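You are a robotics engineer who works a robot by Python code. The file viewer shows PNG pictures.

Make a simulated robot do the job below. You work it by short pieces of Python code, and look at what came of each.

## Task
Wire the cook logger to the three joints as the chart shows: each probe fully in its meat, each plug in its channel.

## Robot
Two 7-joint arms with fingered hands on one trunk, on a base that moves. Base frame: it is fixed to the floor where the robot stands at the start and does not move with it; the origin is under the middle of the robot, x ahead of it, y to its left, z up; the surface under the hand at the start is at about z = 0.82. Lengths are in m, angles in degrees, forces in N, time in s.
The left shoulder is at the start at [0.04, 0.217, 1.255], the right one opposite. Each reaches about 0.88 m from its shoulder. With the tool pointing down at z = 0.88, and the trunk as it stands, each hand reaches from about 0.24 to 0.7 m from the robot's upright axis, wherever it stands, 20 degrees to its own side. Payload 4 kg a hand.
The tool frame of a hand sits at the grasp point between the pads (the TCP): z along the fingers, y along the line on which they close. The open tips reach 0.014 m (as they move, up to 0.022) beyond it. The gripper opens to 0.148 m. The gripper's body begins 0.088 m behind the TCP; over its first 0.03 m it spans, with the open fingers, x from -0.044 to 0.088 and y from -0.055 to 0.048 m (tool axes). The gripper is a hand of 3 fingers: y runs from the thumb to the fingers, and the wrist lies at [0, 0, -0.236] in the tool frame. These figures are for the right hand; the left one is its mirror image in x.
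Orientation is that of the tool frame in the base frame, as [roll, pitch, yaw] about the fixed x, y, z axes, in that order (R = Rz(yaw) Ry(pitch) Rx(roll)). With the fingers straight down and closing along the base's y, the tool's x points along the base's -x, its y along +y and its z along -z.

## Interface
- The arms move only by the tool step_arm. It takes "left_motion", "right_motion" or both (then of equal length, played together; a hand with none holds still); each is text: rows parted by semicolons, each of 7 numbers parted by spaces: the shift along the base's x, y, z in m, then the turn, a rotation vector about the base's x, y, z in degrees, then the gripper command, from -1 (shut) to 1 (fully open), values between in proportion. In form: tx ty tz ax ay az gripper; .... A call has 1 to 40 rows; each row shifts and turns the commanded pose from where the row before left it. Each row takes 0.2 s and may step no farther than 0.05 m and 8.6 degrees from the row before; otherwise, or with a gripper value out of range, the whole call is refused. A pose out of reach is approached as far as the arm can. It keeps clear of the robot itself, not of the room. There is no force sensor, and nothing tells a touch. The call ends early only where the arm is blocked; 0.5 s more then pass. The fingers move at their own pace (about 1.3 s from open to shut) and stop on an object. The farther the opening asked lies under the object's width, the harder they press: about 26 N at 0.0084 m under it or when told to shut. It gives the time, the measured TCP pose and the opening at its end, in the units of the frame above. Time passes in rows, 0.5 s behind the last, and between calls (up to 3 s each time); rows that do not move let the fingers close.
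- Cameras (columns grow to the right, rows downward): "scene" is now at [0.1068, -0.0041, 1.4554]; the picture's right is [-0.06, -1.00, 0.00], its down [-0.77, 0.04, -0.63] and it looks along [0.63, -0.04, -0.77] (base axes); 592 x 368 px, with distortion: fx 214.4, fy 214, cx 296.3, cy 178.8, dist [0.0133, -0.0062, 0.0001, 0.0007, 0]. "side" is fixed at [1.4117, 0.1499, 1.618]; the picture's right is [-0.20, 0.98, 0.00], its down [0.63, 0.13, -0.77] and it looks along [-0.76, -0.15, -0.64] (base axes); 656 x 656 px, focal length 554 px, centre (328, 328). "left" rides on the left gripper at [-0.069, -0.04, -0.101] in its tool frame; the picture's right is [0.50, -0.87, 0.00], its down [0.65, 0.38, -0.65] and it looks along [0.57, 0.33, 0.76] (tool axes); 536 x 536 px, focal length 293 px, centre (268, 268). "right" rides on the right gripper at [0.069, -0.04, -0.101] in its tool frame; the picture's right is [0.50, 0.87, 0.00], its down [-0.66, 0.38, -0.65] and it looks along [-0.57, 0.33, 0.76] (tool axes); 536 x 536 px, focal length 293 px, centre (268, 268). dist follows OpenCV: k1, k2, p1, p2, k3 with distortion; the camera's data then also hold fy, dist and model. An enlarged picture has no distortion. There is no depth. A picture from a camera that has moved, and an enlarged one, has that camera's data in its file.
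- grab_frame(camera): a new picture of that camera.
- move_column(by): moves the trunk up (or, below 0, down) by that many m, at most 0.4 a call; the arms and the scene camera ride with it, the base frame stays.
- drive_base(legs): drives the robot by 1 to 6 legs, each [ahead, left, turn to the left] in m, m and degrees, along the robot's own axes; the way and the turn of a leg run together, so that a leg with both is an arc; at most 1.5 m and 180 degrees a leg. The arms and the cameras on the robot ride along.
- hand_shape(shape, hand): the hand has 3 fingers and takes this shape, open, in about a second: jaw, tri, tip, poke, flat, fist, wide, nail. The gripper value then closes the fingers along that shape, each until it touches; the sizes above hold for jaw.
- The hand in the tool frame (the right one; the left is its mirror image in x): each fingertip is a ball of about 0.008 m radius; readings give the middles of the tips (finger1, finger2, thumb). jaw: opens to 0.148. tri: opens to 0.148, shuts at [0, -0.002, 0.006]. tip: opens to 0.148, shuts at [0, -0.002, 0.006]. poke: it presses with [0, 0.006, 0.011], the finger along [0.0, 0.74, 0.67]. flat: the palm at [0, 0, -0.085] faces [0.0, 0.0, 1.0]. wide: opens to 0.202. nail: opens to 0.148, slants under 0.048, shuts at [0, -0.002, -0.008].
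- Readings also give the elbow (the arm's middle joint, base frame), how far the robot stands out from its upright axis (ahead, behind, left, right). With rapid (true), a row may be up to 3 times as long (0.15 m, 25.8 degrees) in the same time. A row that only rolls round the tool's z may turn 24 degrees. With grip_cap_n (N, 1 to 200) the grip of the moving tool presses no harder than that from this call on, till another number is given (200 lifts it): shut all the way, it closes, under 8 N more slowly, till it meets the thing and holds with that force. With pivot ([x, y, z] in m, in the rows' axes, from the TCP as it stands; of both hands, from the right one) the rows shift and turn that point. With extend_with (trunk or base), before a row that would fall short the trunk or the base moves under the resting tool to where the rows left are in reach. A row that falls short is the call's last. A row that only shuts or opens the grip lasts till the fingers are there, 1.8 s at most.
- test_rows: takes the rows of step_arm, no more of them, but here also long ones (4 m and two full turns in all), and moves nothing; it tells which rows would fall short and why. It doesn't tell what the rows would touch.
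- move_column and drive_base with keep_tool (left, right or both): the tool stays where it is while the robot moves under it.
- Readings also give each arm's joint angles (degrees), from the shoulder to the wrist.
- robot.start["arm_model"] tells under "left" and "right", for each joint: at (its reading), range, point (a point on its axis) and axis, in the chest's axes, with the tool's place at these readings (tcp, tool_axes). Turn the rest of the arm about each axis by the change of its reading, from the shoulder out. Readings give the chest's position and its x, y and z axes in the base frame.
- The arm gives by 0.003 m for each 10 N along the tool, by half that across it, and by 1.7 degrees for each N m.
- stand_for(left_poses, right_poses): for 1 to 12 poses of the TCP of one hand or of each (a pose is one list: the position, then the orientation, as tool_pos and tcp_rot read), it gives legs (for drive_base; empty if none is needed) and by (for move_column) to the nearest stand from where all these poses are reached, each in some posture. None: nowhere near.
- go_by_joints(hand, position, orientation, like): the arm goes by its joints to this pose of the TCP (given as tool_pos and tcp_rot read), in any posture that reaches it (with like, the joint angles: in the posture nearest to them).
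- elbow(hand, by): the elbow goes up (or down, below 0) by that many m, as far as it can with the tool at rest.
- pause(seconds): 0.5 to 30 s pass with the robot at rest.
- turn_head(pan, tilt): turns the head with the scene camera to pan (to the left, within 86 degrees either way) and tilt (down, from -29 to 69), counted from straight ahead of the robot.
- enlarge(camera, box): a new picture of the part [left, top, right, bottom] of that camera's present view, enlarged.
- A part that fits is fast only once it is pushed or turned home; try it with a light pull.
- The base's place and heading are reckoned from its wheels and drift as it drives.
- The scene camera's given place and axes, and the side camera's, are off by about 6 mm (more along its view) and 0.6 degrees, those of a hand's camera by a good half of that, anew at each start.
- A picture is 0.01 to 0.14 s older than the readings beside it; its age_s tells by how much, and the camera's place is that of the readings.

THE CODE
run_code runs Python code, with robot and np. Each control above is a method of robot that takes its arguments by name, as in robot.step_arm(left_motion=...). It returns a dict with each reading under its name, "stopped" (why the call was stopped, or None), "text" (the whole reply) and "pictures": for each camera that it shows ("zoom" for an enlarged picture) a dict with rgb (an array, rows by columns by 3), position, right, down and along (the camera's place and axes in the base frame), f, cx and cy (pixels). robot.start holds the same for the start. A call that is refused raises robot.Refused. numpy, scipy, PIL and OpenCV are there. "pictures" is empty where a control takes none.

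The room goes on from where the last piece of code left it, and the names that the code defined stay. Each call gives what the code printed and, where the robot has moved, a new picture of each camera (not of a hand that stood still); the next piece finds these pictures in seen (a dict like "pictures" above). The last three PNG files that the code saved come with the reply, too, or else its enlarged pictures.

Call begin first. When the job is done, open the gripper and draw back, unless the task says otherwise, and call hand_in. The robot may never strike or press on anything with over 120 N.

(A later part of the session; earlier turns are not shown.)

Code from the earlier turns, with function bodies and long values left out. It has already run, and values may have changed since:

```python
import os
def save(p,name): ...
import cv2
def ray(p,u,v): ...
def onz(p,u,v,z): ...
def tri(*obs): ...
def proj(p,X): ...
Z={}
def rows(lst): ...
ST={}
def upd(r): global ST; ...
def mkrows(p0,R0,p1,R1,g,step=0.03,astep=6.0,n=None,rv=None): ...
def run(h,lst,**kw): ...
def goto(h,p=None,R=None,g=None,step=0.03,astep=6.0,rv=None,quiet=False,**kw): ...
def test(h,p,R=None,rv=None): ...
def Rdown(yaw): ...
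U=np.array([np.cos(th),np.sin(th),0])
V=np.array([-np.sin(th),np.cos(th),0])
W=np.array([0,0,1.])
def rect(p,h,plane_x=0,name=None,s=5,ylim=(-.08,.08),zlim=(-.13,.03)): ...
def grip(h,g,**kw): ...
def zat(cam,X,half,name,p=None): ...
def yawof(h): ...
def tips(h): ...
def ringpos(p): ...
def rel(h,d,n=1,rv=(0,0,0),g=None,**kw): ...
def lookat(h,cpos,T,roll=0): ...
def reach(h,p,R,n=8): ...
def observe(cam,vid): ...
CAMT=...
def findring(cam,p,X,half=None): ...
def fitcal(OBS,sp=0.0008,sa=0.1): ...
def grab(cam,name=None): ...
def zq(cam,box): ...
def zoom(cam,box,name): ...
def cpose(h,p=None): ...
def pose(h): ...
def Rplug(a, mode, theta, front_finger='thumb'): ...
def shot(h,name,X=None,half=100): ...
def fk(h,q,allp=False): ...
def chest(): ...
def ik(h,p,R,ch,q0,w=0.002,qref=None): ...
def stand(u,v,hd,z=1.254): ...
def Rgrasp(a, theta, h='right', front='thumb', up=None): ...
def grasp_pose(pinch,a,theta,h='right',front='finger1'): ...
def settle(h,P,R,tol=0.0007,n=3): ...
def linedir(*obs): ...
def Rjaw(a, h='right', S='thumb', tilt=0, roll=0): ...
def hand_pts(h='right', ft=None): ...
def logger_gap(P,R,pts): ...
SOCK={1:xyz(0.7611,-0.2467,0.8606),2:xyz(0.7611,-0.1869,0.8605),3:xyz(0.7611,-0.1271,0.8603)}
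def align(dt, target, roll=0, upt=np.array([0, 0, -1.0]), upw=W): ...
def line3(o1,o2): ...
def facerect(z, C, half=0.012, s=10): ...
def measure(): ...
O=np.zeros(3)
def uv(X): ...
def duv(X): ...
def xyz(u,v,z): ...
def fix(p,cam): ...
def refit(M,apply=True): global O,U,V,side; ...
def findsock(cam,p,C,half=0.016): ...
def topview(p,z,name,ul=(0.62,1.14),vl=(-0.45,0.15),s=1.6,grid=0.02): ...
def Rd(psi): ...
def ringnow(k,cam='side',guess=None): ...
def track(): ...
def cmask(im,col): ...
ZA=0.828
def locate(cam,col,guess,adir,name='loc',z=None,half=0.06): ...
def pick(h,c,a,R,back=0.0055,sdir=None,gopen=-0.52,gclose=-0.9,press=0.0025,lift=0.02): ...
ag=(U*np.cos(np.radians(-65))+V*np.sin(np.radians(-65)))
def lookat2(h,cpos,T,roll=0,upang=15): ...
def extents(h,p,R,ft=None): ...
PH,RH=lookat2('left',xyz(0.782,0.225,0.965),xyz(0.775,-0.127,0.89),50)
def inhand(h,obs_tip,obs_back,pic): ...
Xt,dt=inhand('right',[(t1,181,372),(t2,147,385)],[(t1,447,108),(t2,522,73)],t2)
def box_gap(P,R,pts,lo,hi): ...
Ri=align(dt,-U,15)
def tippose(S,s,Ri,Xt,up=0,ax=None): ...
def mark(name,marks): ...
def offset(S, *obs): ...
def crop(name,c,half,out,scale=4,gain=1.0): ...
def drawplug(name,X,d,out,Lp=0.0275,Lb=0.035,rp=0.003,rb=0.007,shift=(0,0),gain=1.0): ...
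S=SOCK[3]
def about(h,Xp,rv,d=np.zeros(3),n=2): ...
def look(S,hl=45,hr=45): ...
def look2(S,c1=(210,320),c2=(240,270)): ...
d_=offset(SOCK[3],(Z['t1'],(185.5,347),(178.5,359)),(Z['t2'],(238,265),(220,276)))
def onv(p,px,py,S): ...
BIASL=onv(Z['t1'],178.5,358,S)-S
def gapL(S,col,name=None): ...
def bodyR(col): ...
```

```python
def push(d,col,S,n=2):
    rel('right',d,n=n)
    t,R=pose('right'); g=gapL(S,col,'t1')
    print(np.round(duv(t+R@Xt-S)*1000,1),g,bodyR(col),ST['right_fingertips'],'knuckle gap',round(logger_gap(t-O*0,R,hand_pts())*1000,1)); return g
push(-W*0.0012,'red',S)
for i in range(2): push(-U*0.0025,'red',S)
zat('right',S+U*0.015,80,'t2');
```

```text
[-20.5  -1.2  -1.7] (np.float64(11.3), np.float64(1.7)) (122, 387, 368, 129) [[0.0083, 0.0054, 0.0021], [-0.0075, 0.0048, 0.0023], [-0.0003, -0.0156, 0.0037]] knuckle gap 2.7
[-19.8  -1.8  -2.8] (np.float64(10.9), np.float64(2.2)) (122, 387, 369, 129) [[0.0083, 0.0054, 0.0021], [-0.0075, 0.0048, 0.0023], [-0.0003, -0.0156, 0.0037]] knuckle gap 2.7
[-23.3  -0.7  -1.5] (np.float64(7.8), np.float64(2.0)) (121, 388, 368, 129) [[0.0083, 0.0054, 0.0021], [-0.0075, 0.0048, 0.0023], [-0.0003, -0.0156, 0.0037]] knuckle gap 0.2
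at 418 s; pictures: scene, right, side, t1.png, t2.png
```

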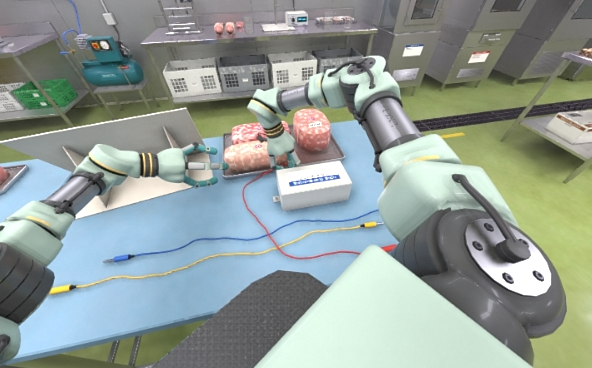

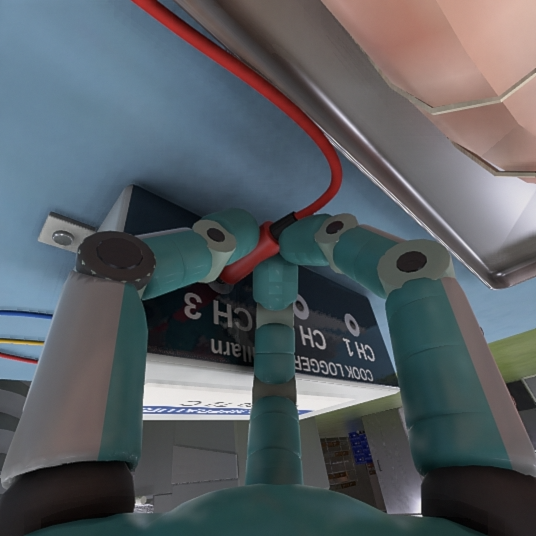

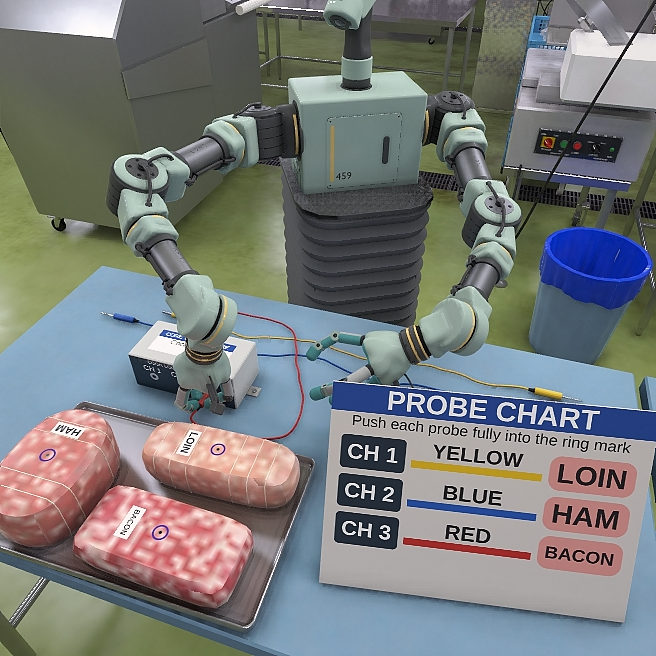

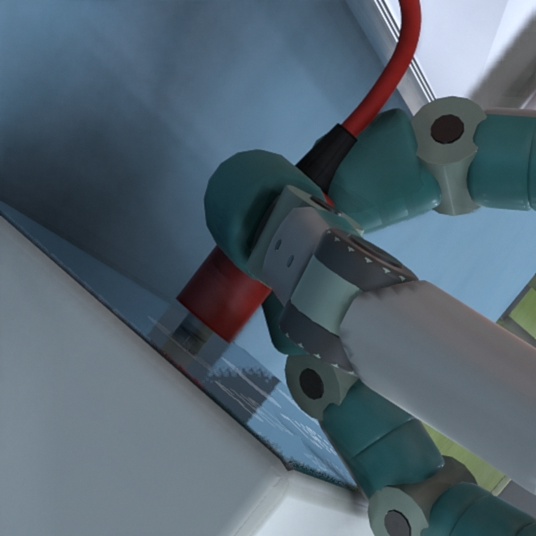

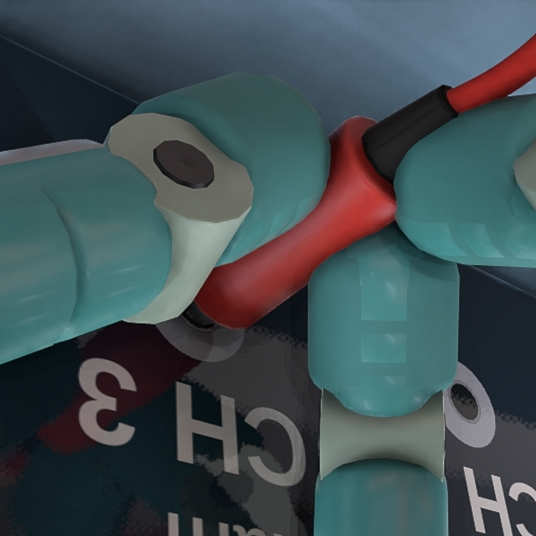

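```python
t,R=pose('right'); piv=t+R@(Xt-dt*0.053)
about('right',piv,V*12,n=6)
push(np.zeros(3),'red',S,n=1)
for i in range(2): push(-U*0.0025,'red',S)
zat('right',S+U*0.015,80,'t2');
```

```text
[-23.5  -1.    8.1] (np.float64(7.2), np.float64(1.4)) (127, 355, 360, 134) [[0.0074, 0.0061, 0.0023], [-0.0082, 0.0046, 0.003], [-0.0003, -0.0156, 0.0037]] knuckle gap 9.2
[-24.4  -1.5   8.2] (np.float64(7.1), np.float64(1.5)) (129, 355, 363, 132) [[0.0078, 0.0061, 0.002], [-0.0075, 0.0052, 0.003], [-0.0003, -0.0156, 0.0037]] knuckle gap 8.7
[-25.6  -2.    8.1] (np.float64(5.7), np.float64(3.9)) (130, 353, 364, 131) [[0.0078, 0.0061, 0.002], [-0.0075, 0.0052, 0.003], [-0.0003, -0.0156, 0.0037]] knuckle gap 7.7
at 423 s; pictures: scene, right, side, t1.png, t2.png
```

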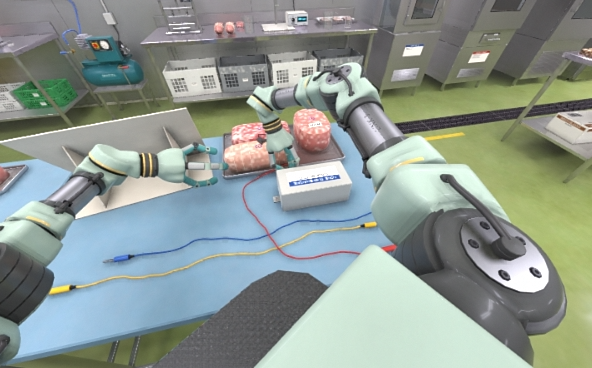

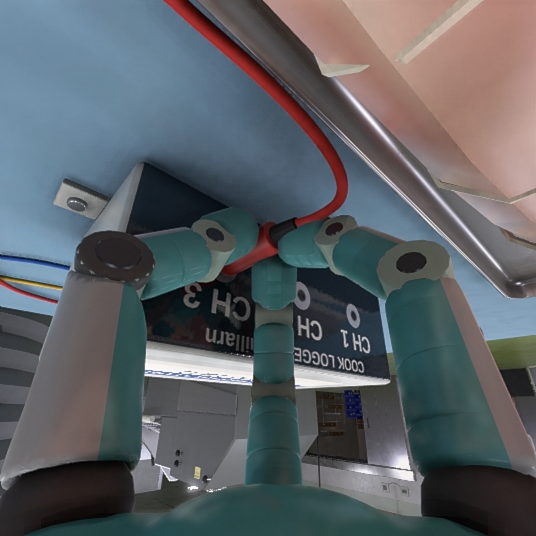

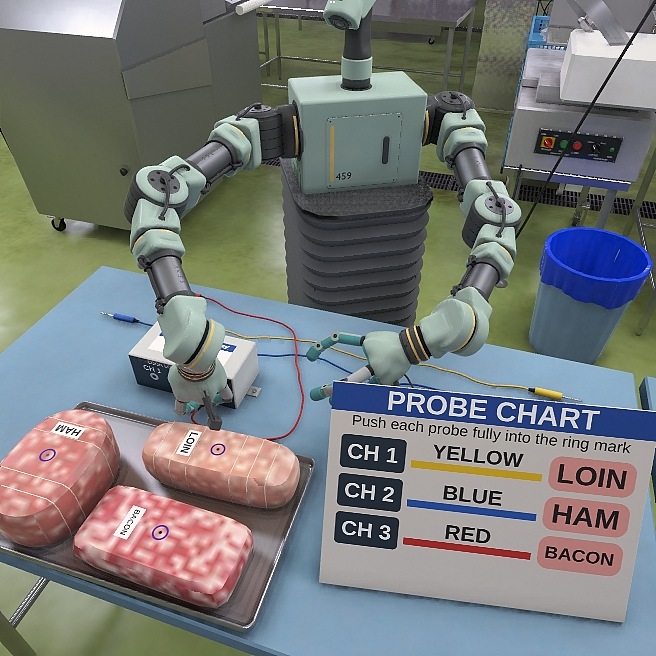

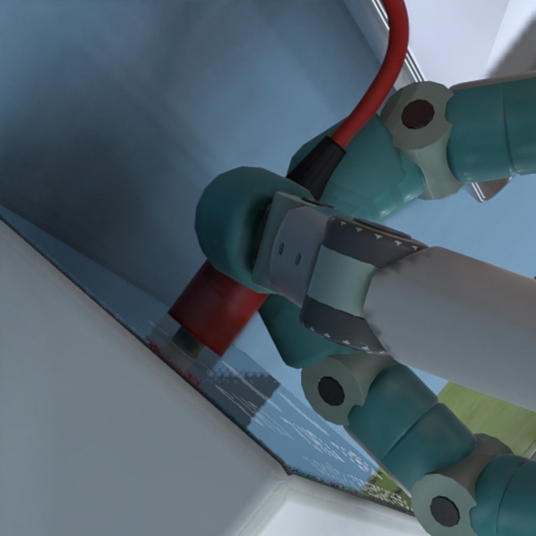

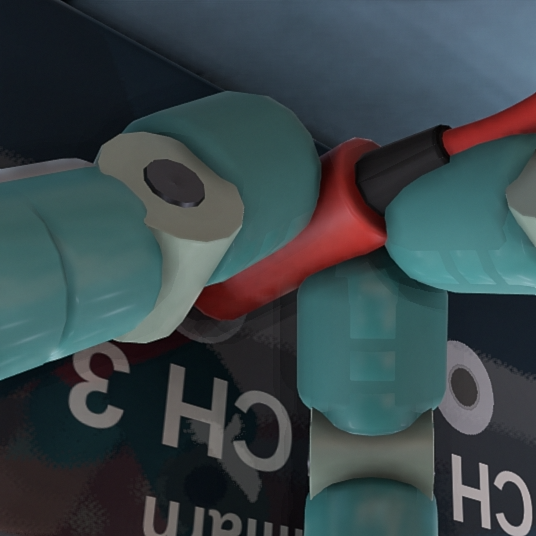

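```python
def gapL(S,col,name=None):
    q=zat('left',S+U*0.02,45,'tmp'); os.remove('tmp.png')
    m=cv2.morphologyEx(cmask(q['rgb'],col).astype('u1'),cv2.MORPH_OPEN,np.ones((7,7),'u1'))
    m=cv2.morphologyEx(m,cv2.MORPH_OPEN,cv2.getStructuringElement(cv2.MORPH_ELLIPSE,(21,21)))
    ys,xs=np.nonzero(m)
    D=q['along']+((xs+.5-q['cx'])/q['f'])[:,None]*q['right']+((ys+.5-q['cy'])/q['f'])[:,None]*q['down']
    P=q['position']+D*(((S-q['position'])@V)/(D@V))[:,None]-S-BIASL
    k=(abs(P[:,2])<0.012)&(P@U>-0.003)&(P@U<0.045)
    if name: Z[name]=q; save(q,name+'.png')
    if k.sum()<30: return None
    u=P[k]@U; u0=np.percentile(u,1); kk=u<u0+0.005
    return float(round(u0*1000,1)),float(round((P[k][kk,2].max()+P[k][kk,2].min())*500,1))
t,R=pose('right'); piv=S+U*0.031
about('right',piv,V*8,d=W*0.002,n=4)
push(np.zeros(3),'red',S,n=1)
for i in range(2): push(-U*0.0025,'red',S)
zat('right',S+U*0.015,80,'t2');
```

```text
[-25.9   0.2  18.2] (4.6, 3.4) (178, 319, 371, 136) [[0.0067, 0.0074, 0.0022], [-0.0053, 0.0077, 0.0021], [-0.0004, -0.0151, 0.0037]] knuckle gap 13.0
[-27.1  -1.   17.2] (3.1, 2.3) (185, 316, 373, 135) [[0.0067, 0.0074, 0.0022], [-0.0053, 0.0077, 0.0021], [-0.0004, -0.0151, 0.0037]] knuckle gap 11.9
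[-28.3  -0.3  17.2] (3.0, 3.9) (185, 317, 373, 136) [[0.0066, 0.0087, 0.0023], [-0.0053, 0.0077, 0.0021], [-0.0004, -0.0151, 0.0037]] knuckle gap 10.7
at 426 s; pictures: scene, right, side, t1.png, t2.png
```

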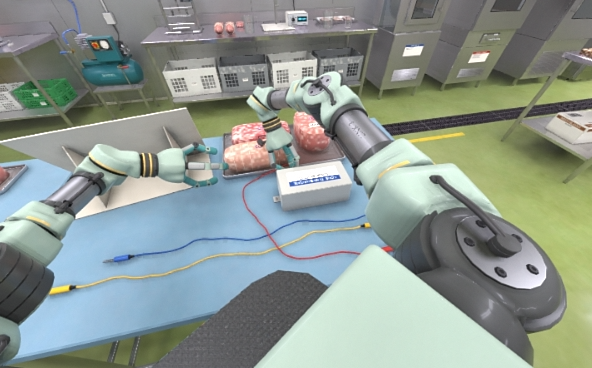

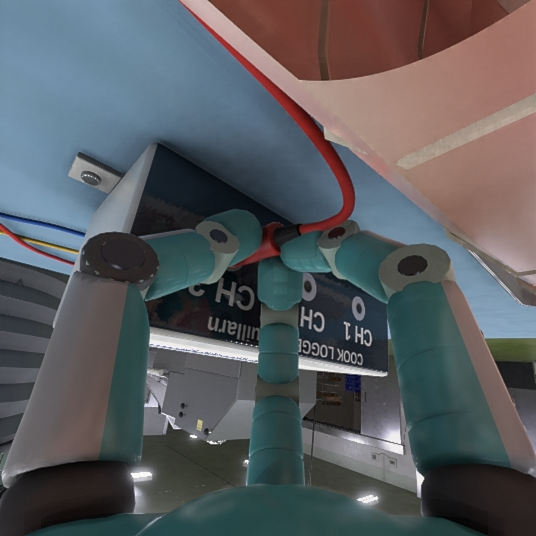

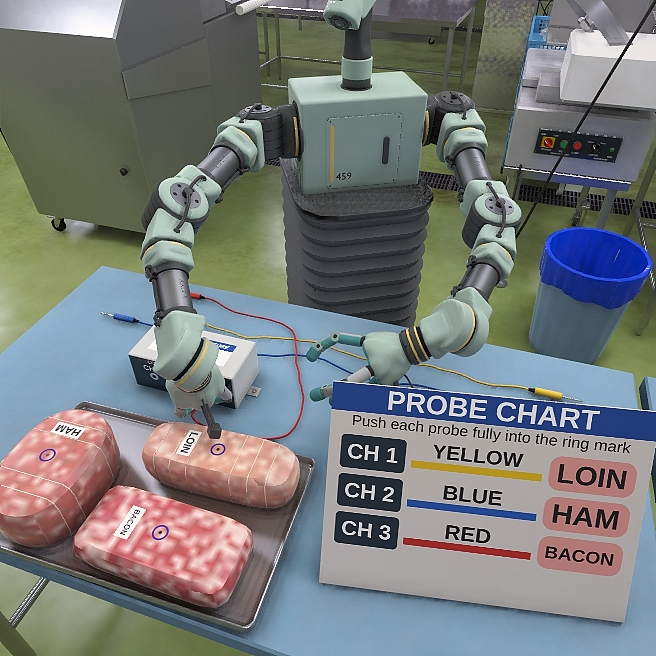

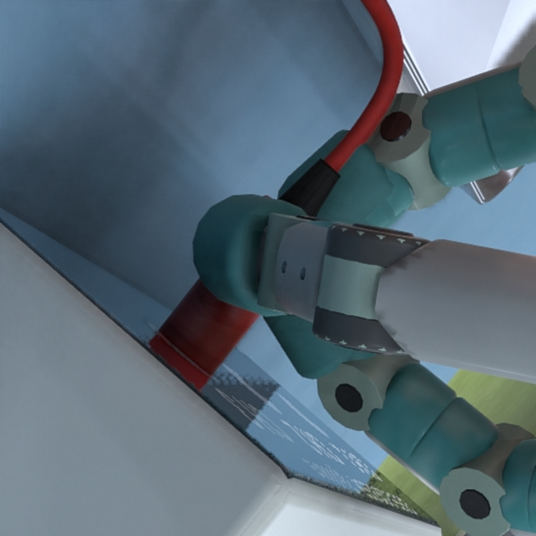

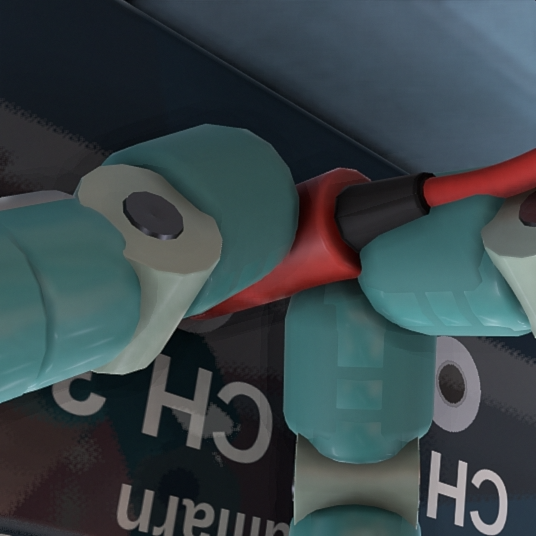

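```python
t,R=pose('right'); print('cam',uv(t+R@CAMT['right'][0]),uv(t),ST['right_joint angles'])
print(track())
q=zat('left',S+U*0.02,45,'t1'); os.remove('t1.png'); crop('t1',(195,335),80,'c1',gain=2)
```

```text
cam [ 0.8787 -0.0525  0.9157] [ 0.7884 -0.1292  0.8664] [93.1, 33.3, -127.1, 45.4, -100.6, 119.2, -110.0]
{'loin': [42.7, 4.8], 'ham': [45.5, 7.4], 'bacon': [40.9, 8.4]}
at 426 s; pictures: c1.png
```

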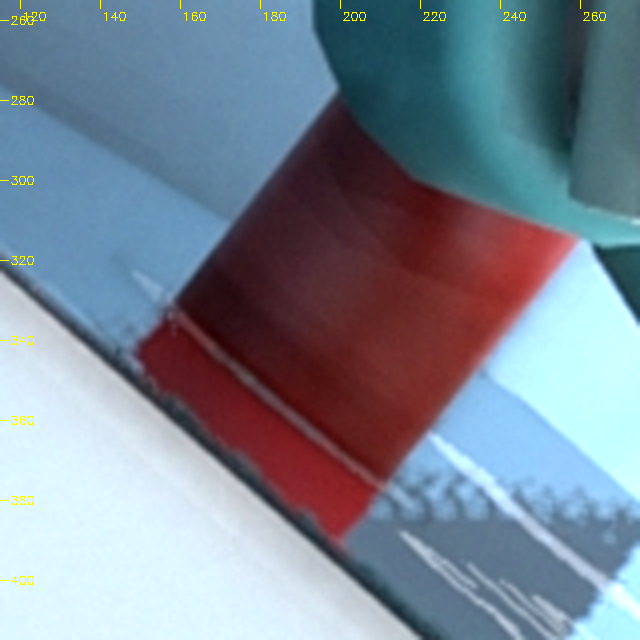

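```python
rel('right',U*0.005+W*0.0005,n=2); print(uv(pose('right')[0]))
rel('right',np.zeros(3),n=2,grip_cap_n=4); print(ST['right_fingertips'])
for i in range(2):
    rel('right',U*0.003,n=2); print(uv(pose('right')[0]),ST['right_fingertips'],gapL(S,'red','t1'))
crop('t1',(195,335),80,'c1',gain=2)
```

```text
[ 0.7891 -0.1294  0.8647]
[[0.0074, 0.0085, 0.0035], [-0.0061, 0.0066, 0.0024], [0.0001, -0.0158, 0.007]]
[ 0.7914 -0.1297  0.8668] [[0.0074, 0.0085, 0.0035], [-0.0093, 0.0053, 0.0029], [-0.0003, -0.0175, 0.0063]] (0.3, 1.8)
[ 0.7947 -0.128   0.8666] [[0.0074, 0.008, 0.0029], [-0.0098, 0.006, 0.0031], [-0.0001, -0.0158, 0.0051]] (0.6, 3.2)
at 429 s; pictures: scene, right, side, t1.png, c1.png
```

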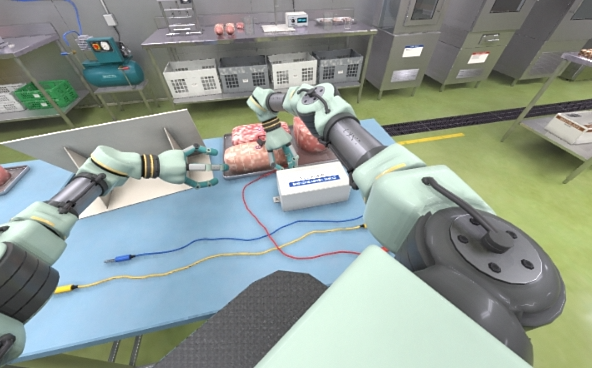

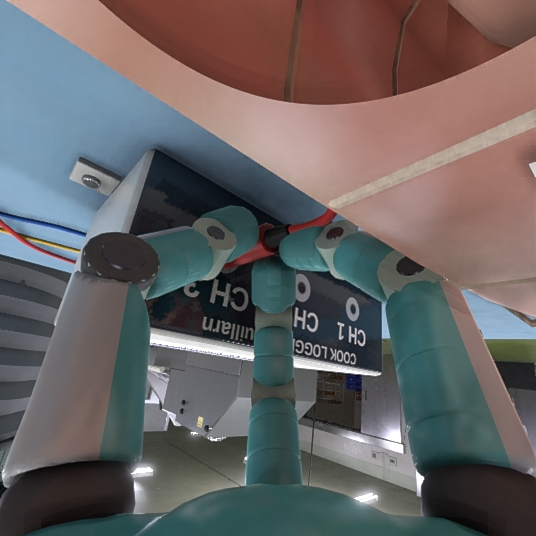

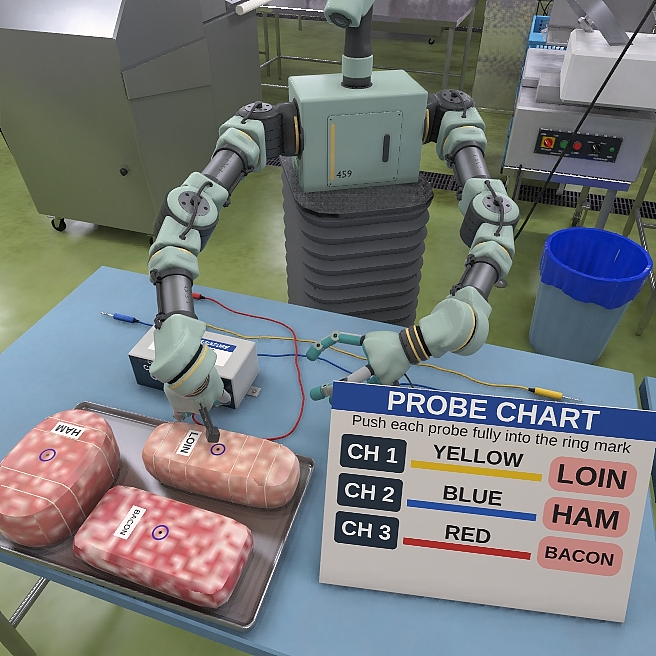

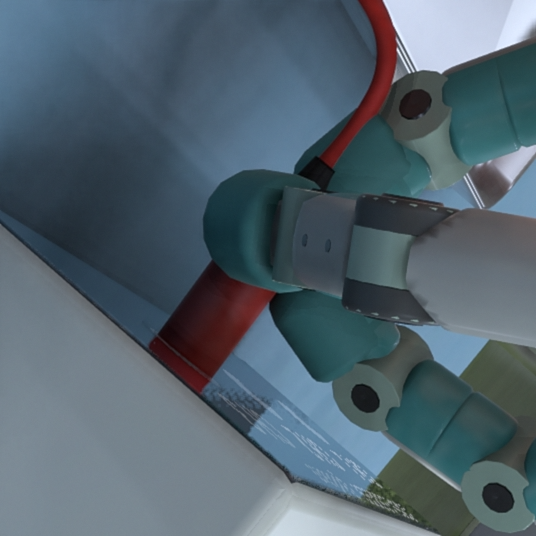

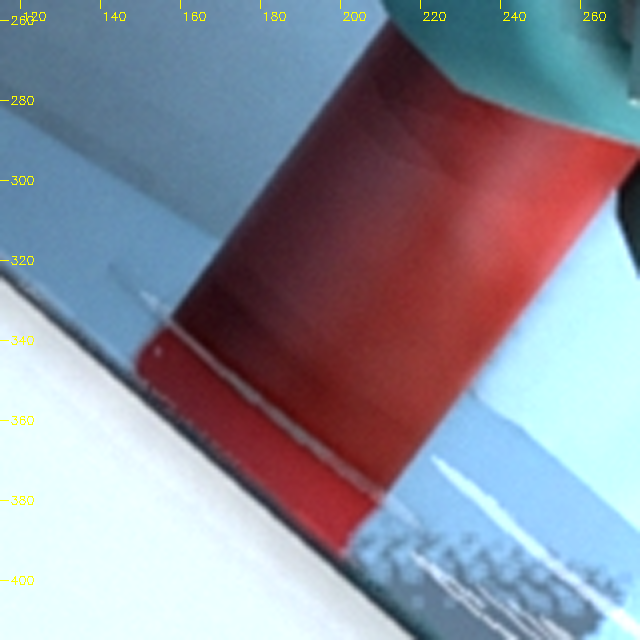

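```python
grip('right',-0.58,grip_cap_n=200)
rel('right',-V*0.001+W*0.012,n=3)
rel('right',W*0.03,n=3)
rel('right',W*0.07-U*0.01,n=4,rv=-V*15)
q=zat('left',S+U*0.02,45,'t1'); zat('side',S+U*0.03,55,'t2'); print(track())
```

```text
right w 0.0315 [[0.0207, 0.0123, 0.0061], [-0.0198, 0.0105, 0.006], [0.0004, -0.0236, 0.0059]]
{'loin': [42.7, 4.8], 'ham': [45.5, 7.4], 'bacon': [40.9, 8.4]}
at 436 s; pictures: scene, right, side, t1.png, t2.png
```

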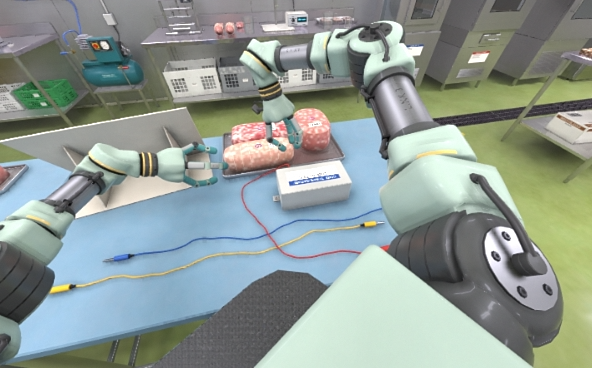

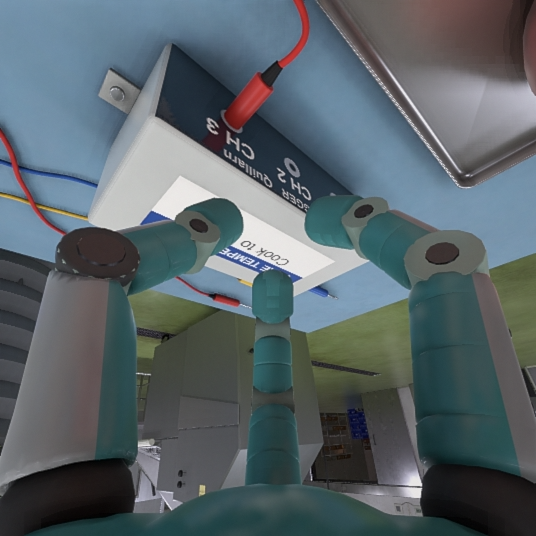

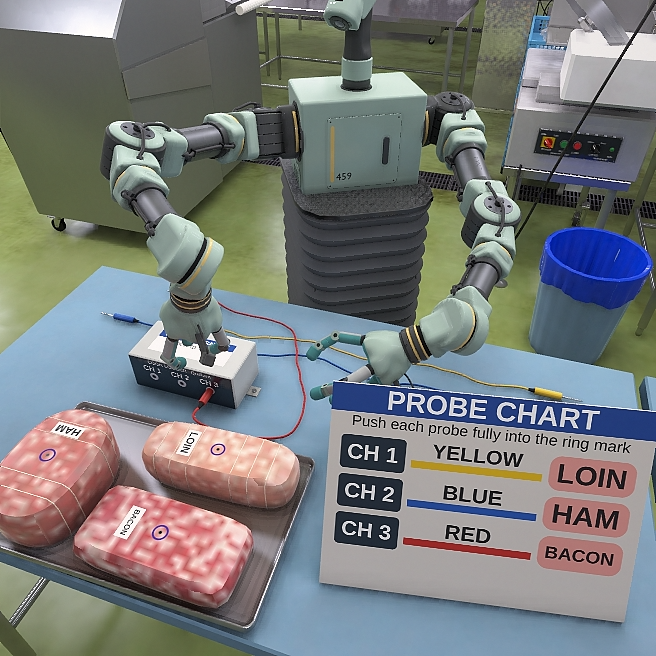

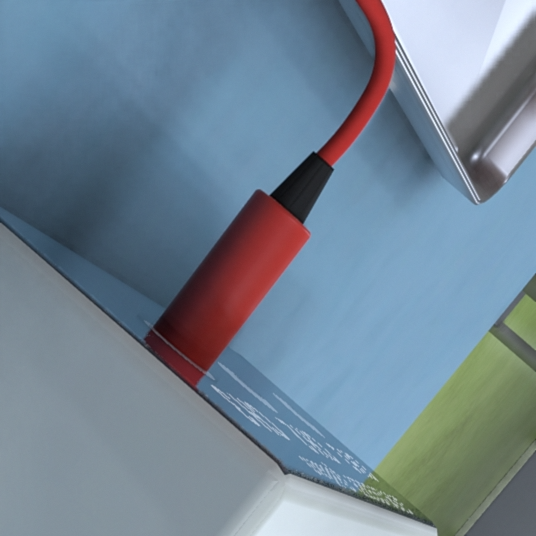

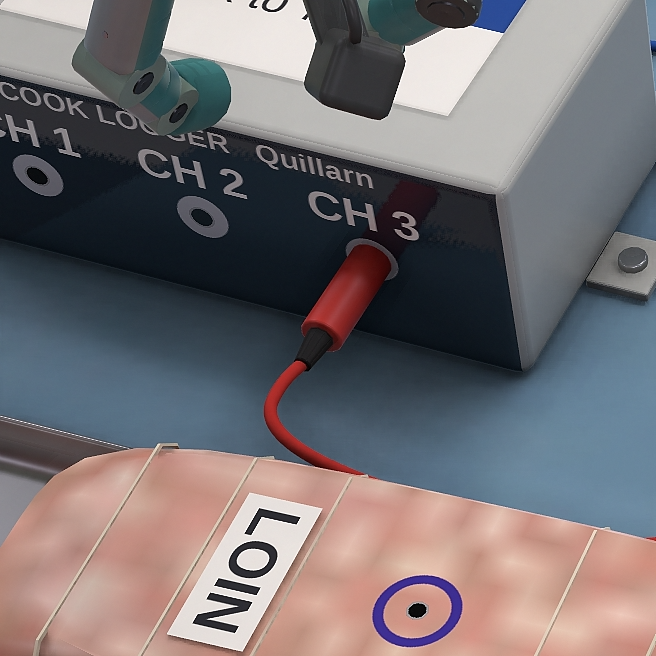

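```python
goto('right',xyz(0.72,-0.22,1.08),Rjaw(-V),quiet=True)
goto('left',PH-U*0.12+W*0.05+V*0.05,quiet=True)
Rl=Rjaw(-V,'left'); P=xyz(0.595,0.325,0.93)
print(ST['left_joint angles']); ok,t=reach('left',P+W*0.04,Rl); print(t)
if ok:
    goto('left',P+W*0.04,Rl); goto('left',P,Rl); print(ST['left_joint angles'])
    c_,a_=locate('left','blue',xyz(0.6,0.355,ZA),V)
```

```text
[82.6, 25.4, -88.7, 85.7, -58.2, 51.2, -13.3]
every row is in reach
left fingertips at the last pose, as now bent (base frame): [[0.608, 0.304, 0.965], [0.6, 0.221, 0.965], [0.676, 0.255, 0.965]]
left at [0.628  0.2601 0.9709] err mm [ 2.4 -1.5  0.2] deg [-0.2 -0.1 -0.2] w 0.0806
left at [0.6247 0.2611 0.9305] err mm [-0.9 -0.5 -0.1] deg [-0.2  0.1 -0.1] w 0.0806
[107.6, 13.6, -124.4, 77.8, -86.7, 77.6, 1.8]
blue centre [0.59   0.3652 0.8274] dir [ 0.0031  1.     -0.    ] len 34.8 wid 14.0
at 444 s; pictures: scene, right, left, side, loc.png
```

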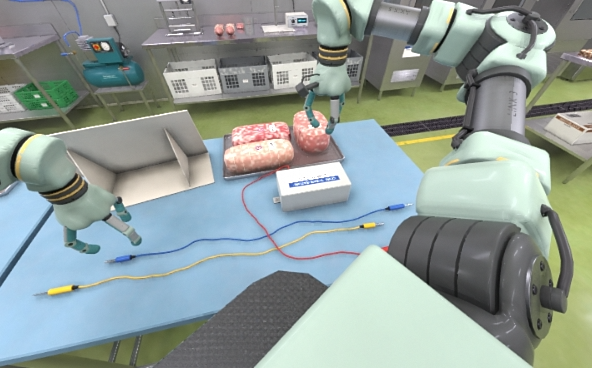

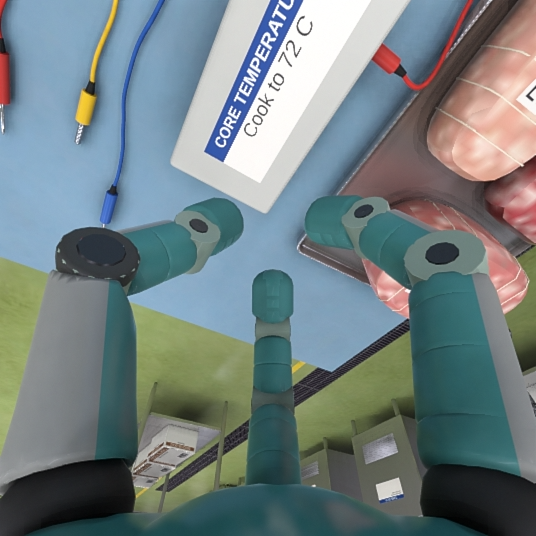

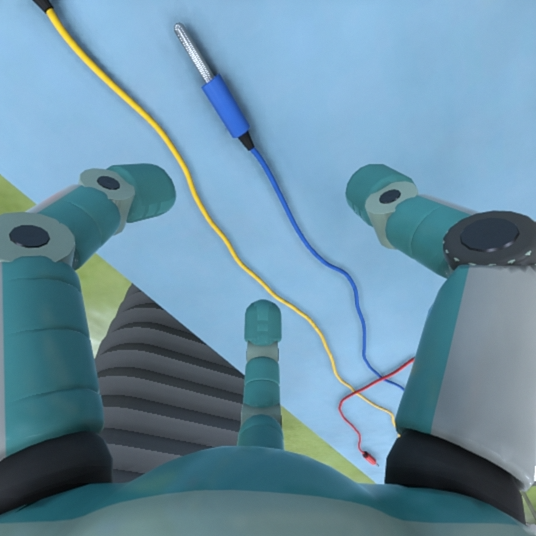

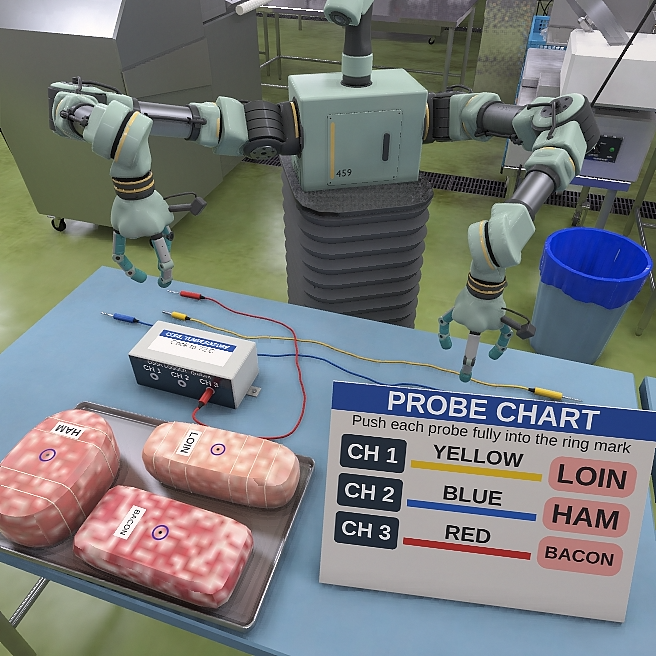

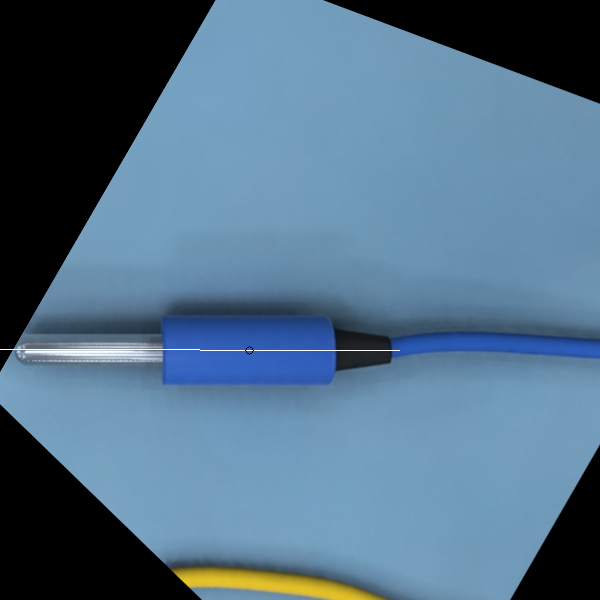

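```python
pick('left',c_,a_,Rjaw(-a_,'left'))
t,R=pose('left'); shot('left','t1',t+a_*0.02-W*0.006,110)
rel('left',W*0.04,n=3)
goto('left',xyz(0.645,0.28,0.90),rv=[0,0,-70],step=0.02)
goto('left',xyz(0.67,0.15,0.88),rv=[0,0,-70],step=0.02)
goto('left',xyz(0.67,0.15,0.846),step=0.015)
print(ST['left_fingertips'])
```

```text
left w 0.0354 [[-0.0213, 0.0132, 0.0053], [0.0217, 0.0132, 0.0056], [-0.0001, -0.0244, 0.006]]
settled err [-1.6  3.1 -1.2] [-0.1  0.2 -0. ]
before last step [ 0.2 -0.1  1.2]
down [-0.5  0.6 -1. ] [0.8279 0.8287 0.8281]
left w 0.0199 [[-0.0051, 0.0071, 0.0013], [0.0091, 0.0079, 0.0034], [0.0001, -0.0145, 0.0048]]
lifted 0.0193 [[-0.0058, 0.0055, 0.0022], [0.01, 0.0063, 0.0037], [-0.0005, -0.0161, 0.0055]]
left at [0.6731 0.2116 0.8991] err mm [ 2.2 -0.3 -1.5] deg [-0.   0.1 -0.3] w 0.0203
left at [0.6837 0.0812 0.882 ] err mm [0.8 1.1 1.4] deg [-0.  -0.   0.2] w 0.0203
left at [0.6822 0.0793 0.8453] err mm [-0.7 -0.8 -1.3] deg [ 0.1 -0.1  0. ] w 0.0203
[[-0.0059, 0.0058, 0.0016], [0.01, 0.0063, 0.0037], [-0.0006, -0.0163, 0.0044]]
at 460 s; pictures: scene, left, side, t1.png
```

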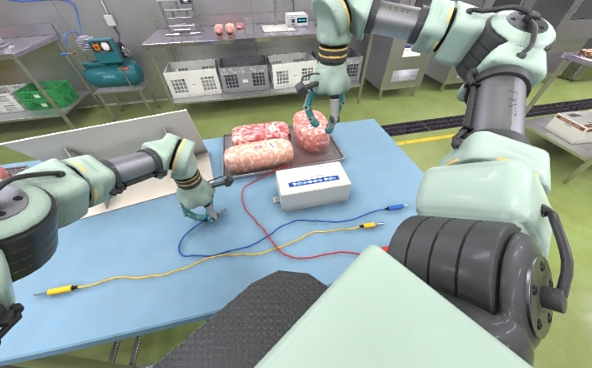

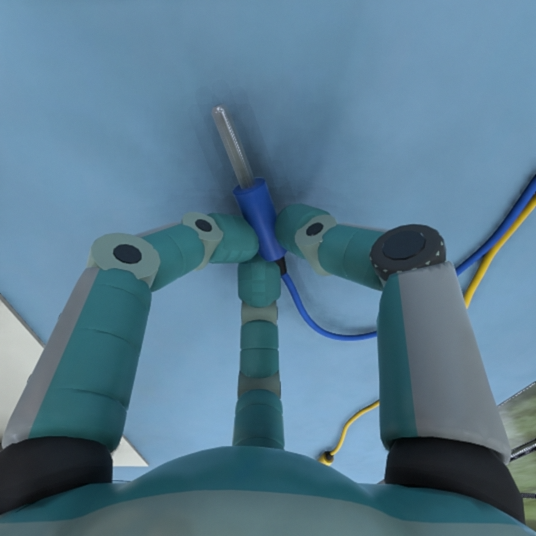

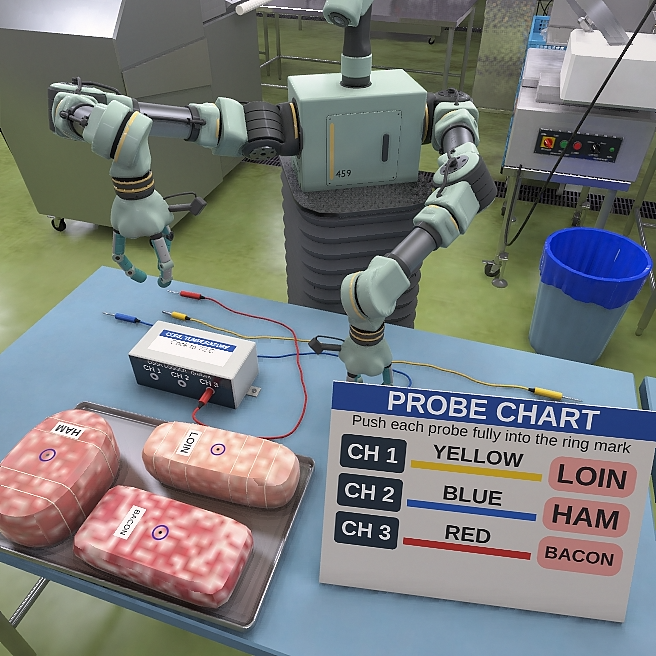

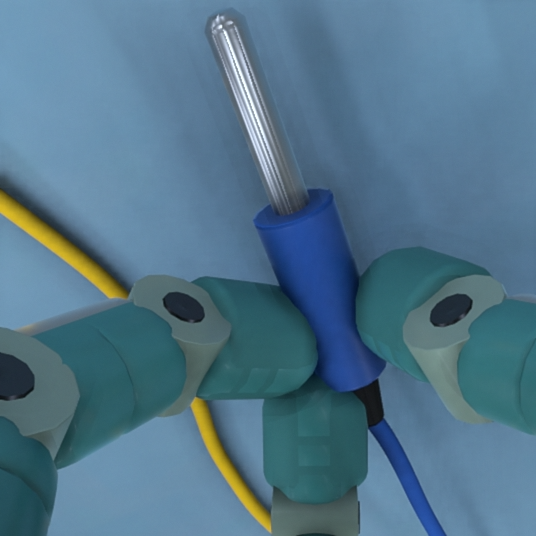

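```python
rel('left',-W*0.0085,n=3); print(tips('left')[:,2])
grip('left',-0.5)
rel('left',W*0.12,n=5)
goto('left',xyz(0.50,0.40,1.05),rv=[0,0,100],quiet=True)
c_,a_=locate('scene','blue',xyz(0.67,0.145,ZA),ag,name='t1')
R=Rjaw(a_); P=c_+W*0.085+a_*0.02
ok,t=reach('right',P+W*0.06,R); print(t)
if ok:
    grip('right',0)
    goto('right',P+W*0.06,R); goto('right',P,R); print(ST['right_joint angles'])
    c_,a_=locate('right','blue',c_,a_)
```

```text
[0.8366 0.8346 0.8338]
left w 0.0354 [[-0.0217, 0.012, 0.0053], [0.0219, 0.0133, 0.0063], [0.0001, -0.0256, 0.0056]]
blue centre [0.6699 0.137  0.8274] dir [ 0.4238 -0.9058 -0.    ] len 34.9 wid 17.7
every row is in reach
right fingertips at the last pose, as now bent (base frame): [[0.693, 0.072, 0.966], [0.706, 0.033, 0.966], [0.667, 0.041, 0.966]]
right w 0.0734 [[0.0393, 0.0228, 0.0056], [-0.0381, 0.0221, 0.0071], [0.0005, -0.0447, 0.0063]]
right at [0.689  0.0484 0.972 ] err mm [ 0.9  0.1 -1. ] deg [-0.  -0.1 -0.1] w 0.0738
right at [0.6871 0.0483 0.9123] err mm [-1.   0.1 -0.7] deg [-0.1 -0.1 -0.2] w 0.0738
[100.0, 26.1, -111.0, 89.8, -106.7, 87.6, -140.2]
blue centre [0.6717 0.1374 0.8274] dir [ 0.4254 -0.905  -0.    ] len 35.4 wid 13.8
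at 473 s; pictures: scene, right, left, side, t1.png, loc.png
```

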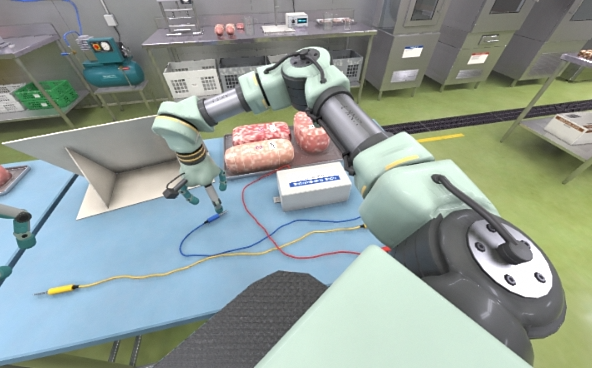

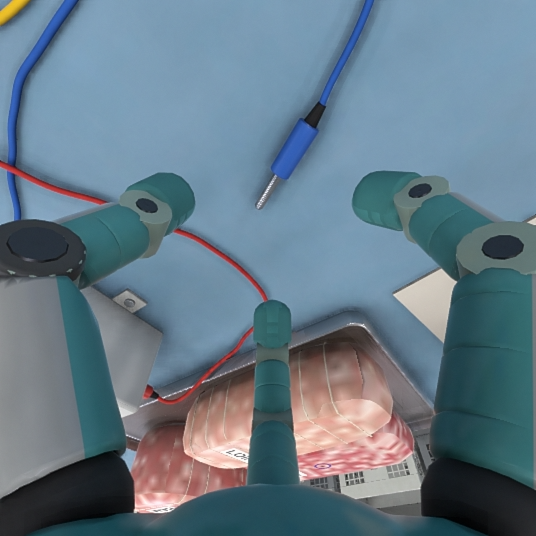

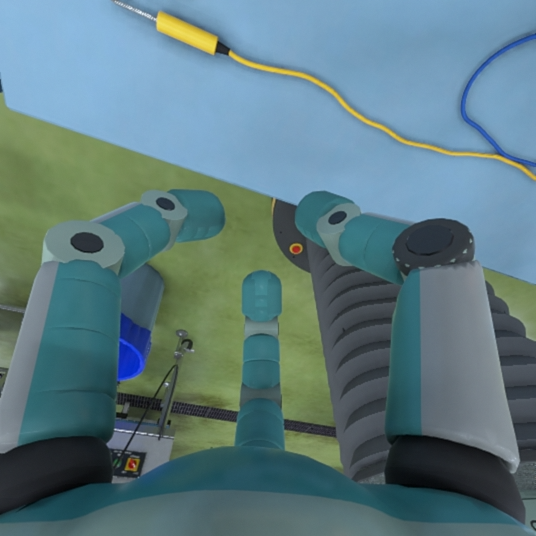

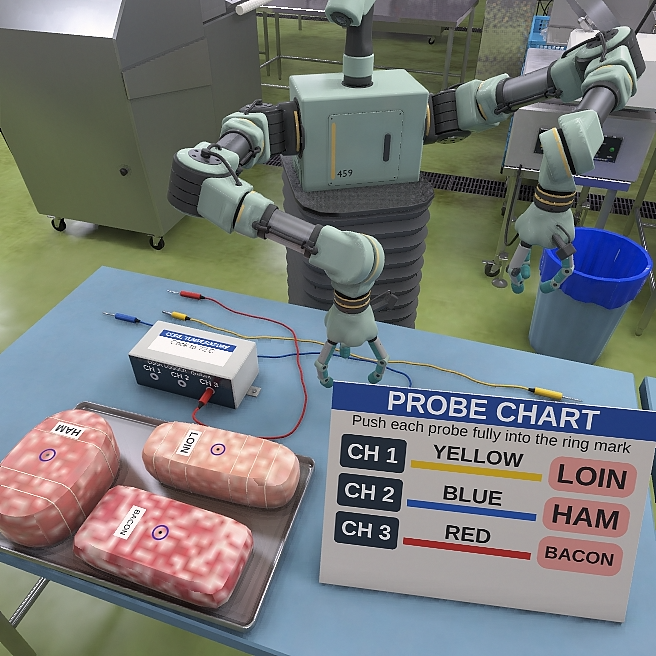

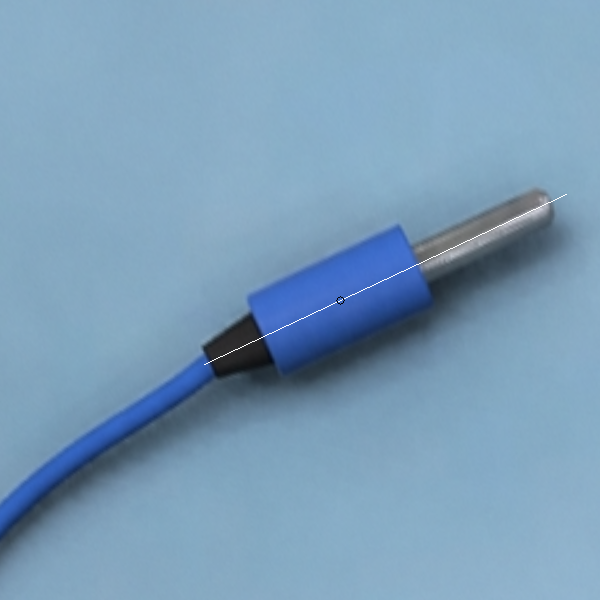

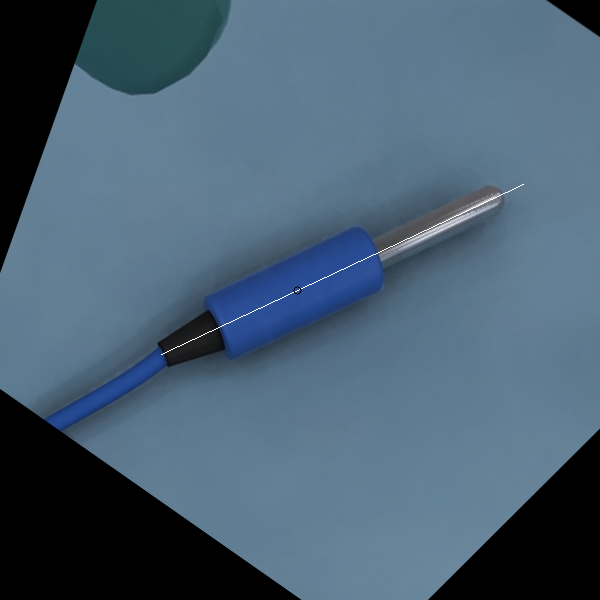

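```python
pick('right',c_,a_,Rjaw(a_))
rel('right',W*0.07,n=4)
goto('right',xyz(0.78,0.02,0.94),Rjaw(-V),step=0.025)
goto('right',xyz(0.84,-0.10,0.945),Rjaw(-U*np.cos(.5)-V*np.sin(.5)),step=0.02,astep=5)
S=SOCK[2]
goto('right',tippose(S,0.015,Ri,Xt,0.07),Ri,step=0.02,astep=4)
print(ST['right_fingertips'])
PH,RH=lookat2('left',xyz(0.786,0.21,0.985),xyz(0.775,-0.187,0.89),50)
grip('left',0.1); print(uv(PH),extents('left',PH,RH))
mid=PH-U*0.13+W*0.05
ok,t=reach('left',mid,RH); print(t[:60])
if ok:
    goto('left',mid,RH); goto('left',PH,RH,step=0.02)
    t,R=pose('right'); X=t+R@Xt
    zat('left',X+U*0.03,45,'t1'); zat('right',X+U*0.03,72,'t2')
```

```text
right w 0.0346 [[0.0211, 0.0112, 0.0045], [-0.0215, 0.0117, 0.0056], [0.0002, -0.0252, 0.0057]]
settled err [-0.8  2.9 -1.2] [-0.  -0.   0.2]
before last step [0.2 0.7 2.4]
down [ 1.5 -0.  -0.6] [0.8284 0.8284 0.8281]
right w 0.0198 [[0.0087, 0.0089, 0.0033], [-0.0059, 0.007, 0.0014], [-0.0001, -0.015, 0.0051]]
lifted 0.0191 [[0.009, 0.0087, 0.0031], [-0.0055, 0.0061, 0.0025], [-0.0009, -0.0163, 0.0049]]
right at [ 0.7788 -0.0617  0.9417] err mm [-0.7 -1.5  1.1] deg [0.1 0.  0.3] w 0.0203
right at [ 0.8264 -0.1856  0.9452] err mm [-0.9 -0.1 -0.4] deg [ 0.2  0.  -0.4] w 0.0203
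right at [ 0.8159 -0.273   0.9402] err mm [ 3.3  0.5 -0.5] deg [-0.5 -0.  -0. ] w 0.0203
[[0.009, 0.0087, 0.0031], [-0.0071, 0.0062, 0.0017], [0.0, -0.0149, 0.0035]]
left w 0.0808 [[-0.0422, 0.0236, 0.0067], [0.0416, 0.0243, 0.0051], [0.0, -0.0475, 0.0056]]
[0.761  0.0847 0.9732] (array([0.6537, 0.0441, 0.9171]), array([0.8258, 0.2935, 1.1146]))
every row is in reach
left fingertips at the last pose, as n
left at [0.6385 0.0185 1.0229] err mm [ 0.9 -0.4 -0.9] deg [-0.1  0.5 -0.1] w 0.0809
left at [0.7681 0.0067 0.975 ] err mm [1.1 0.6 1.2] deg [-0.1 -0.4  0.2] w 0.0809
at 496 s; pictures: scene, right, left, side, t1.png, t2.png
```

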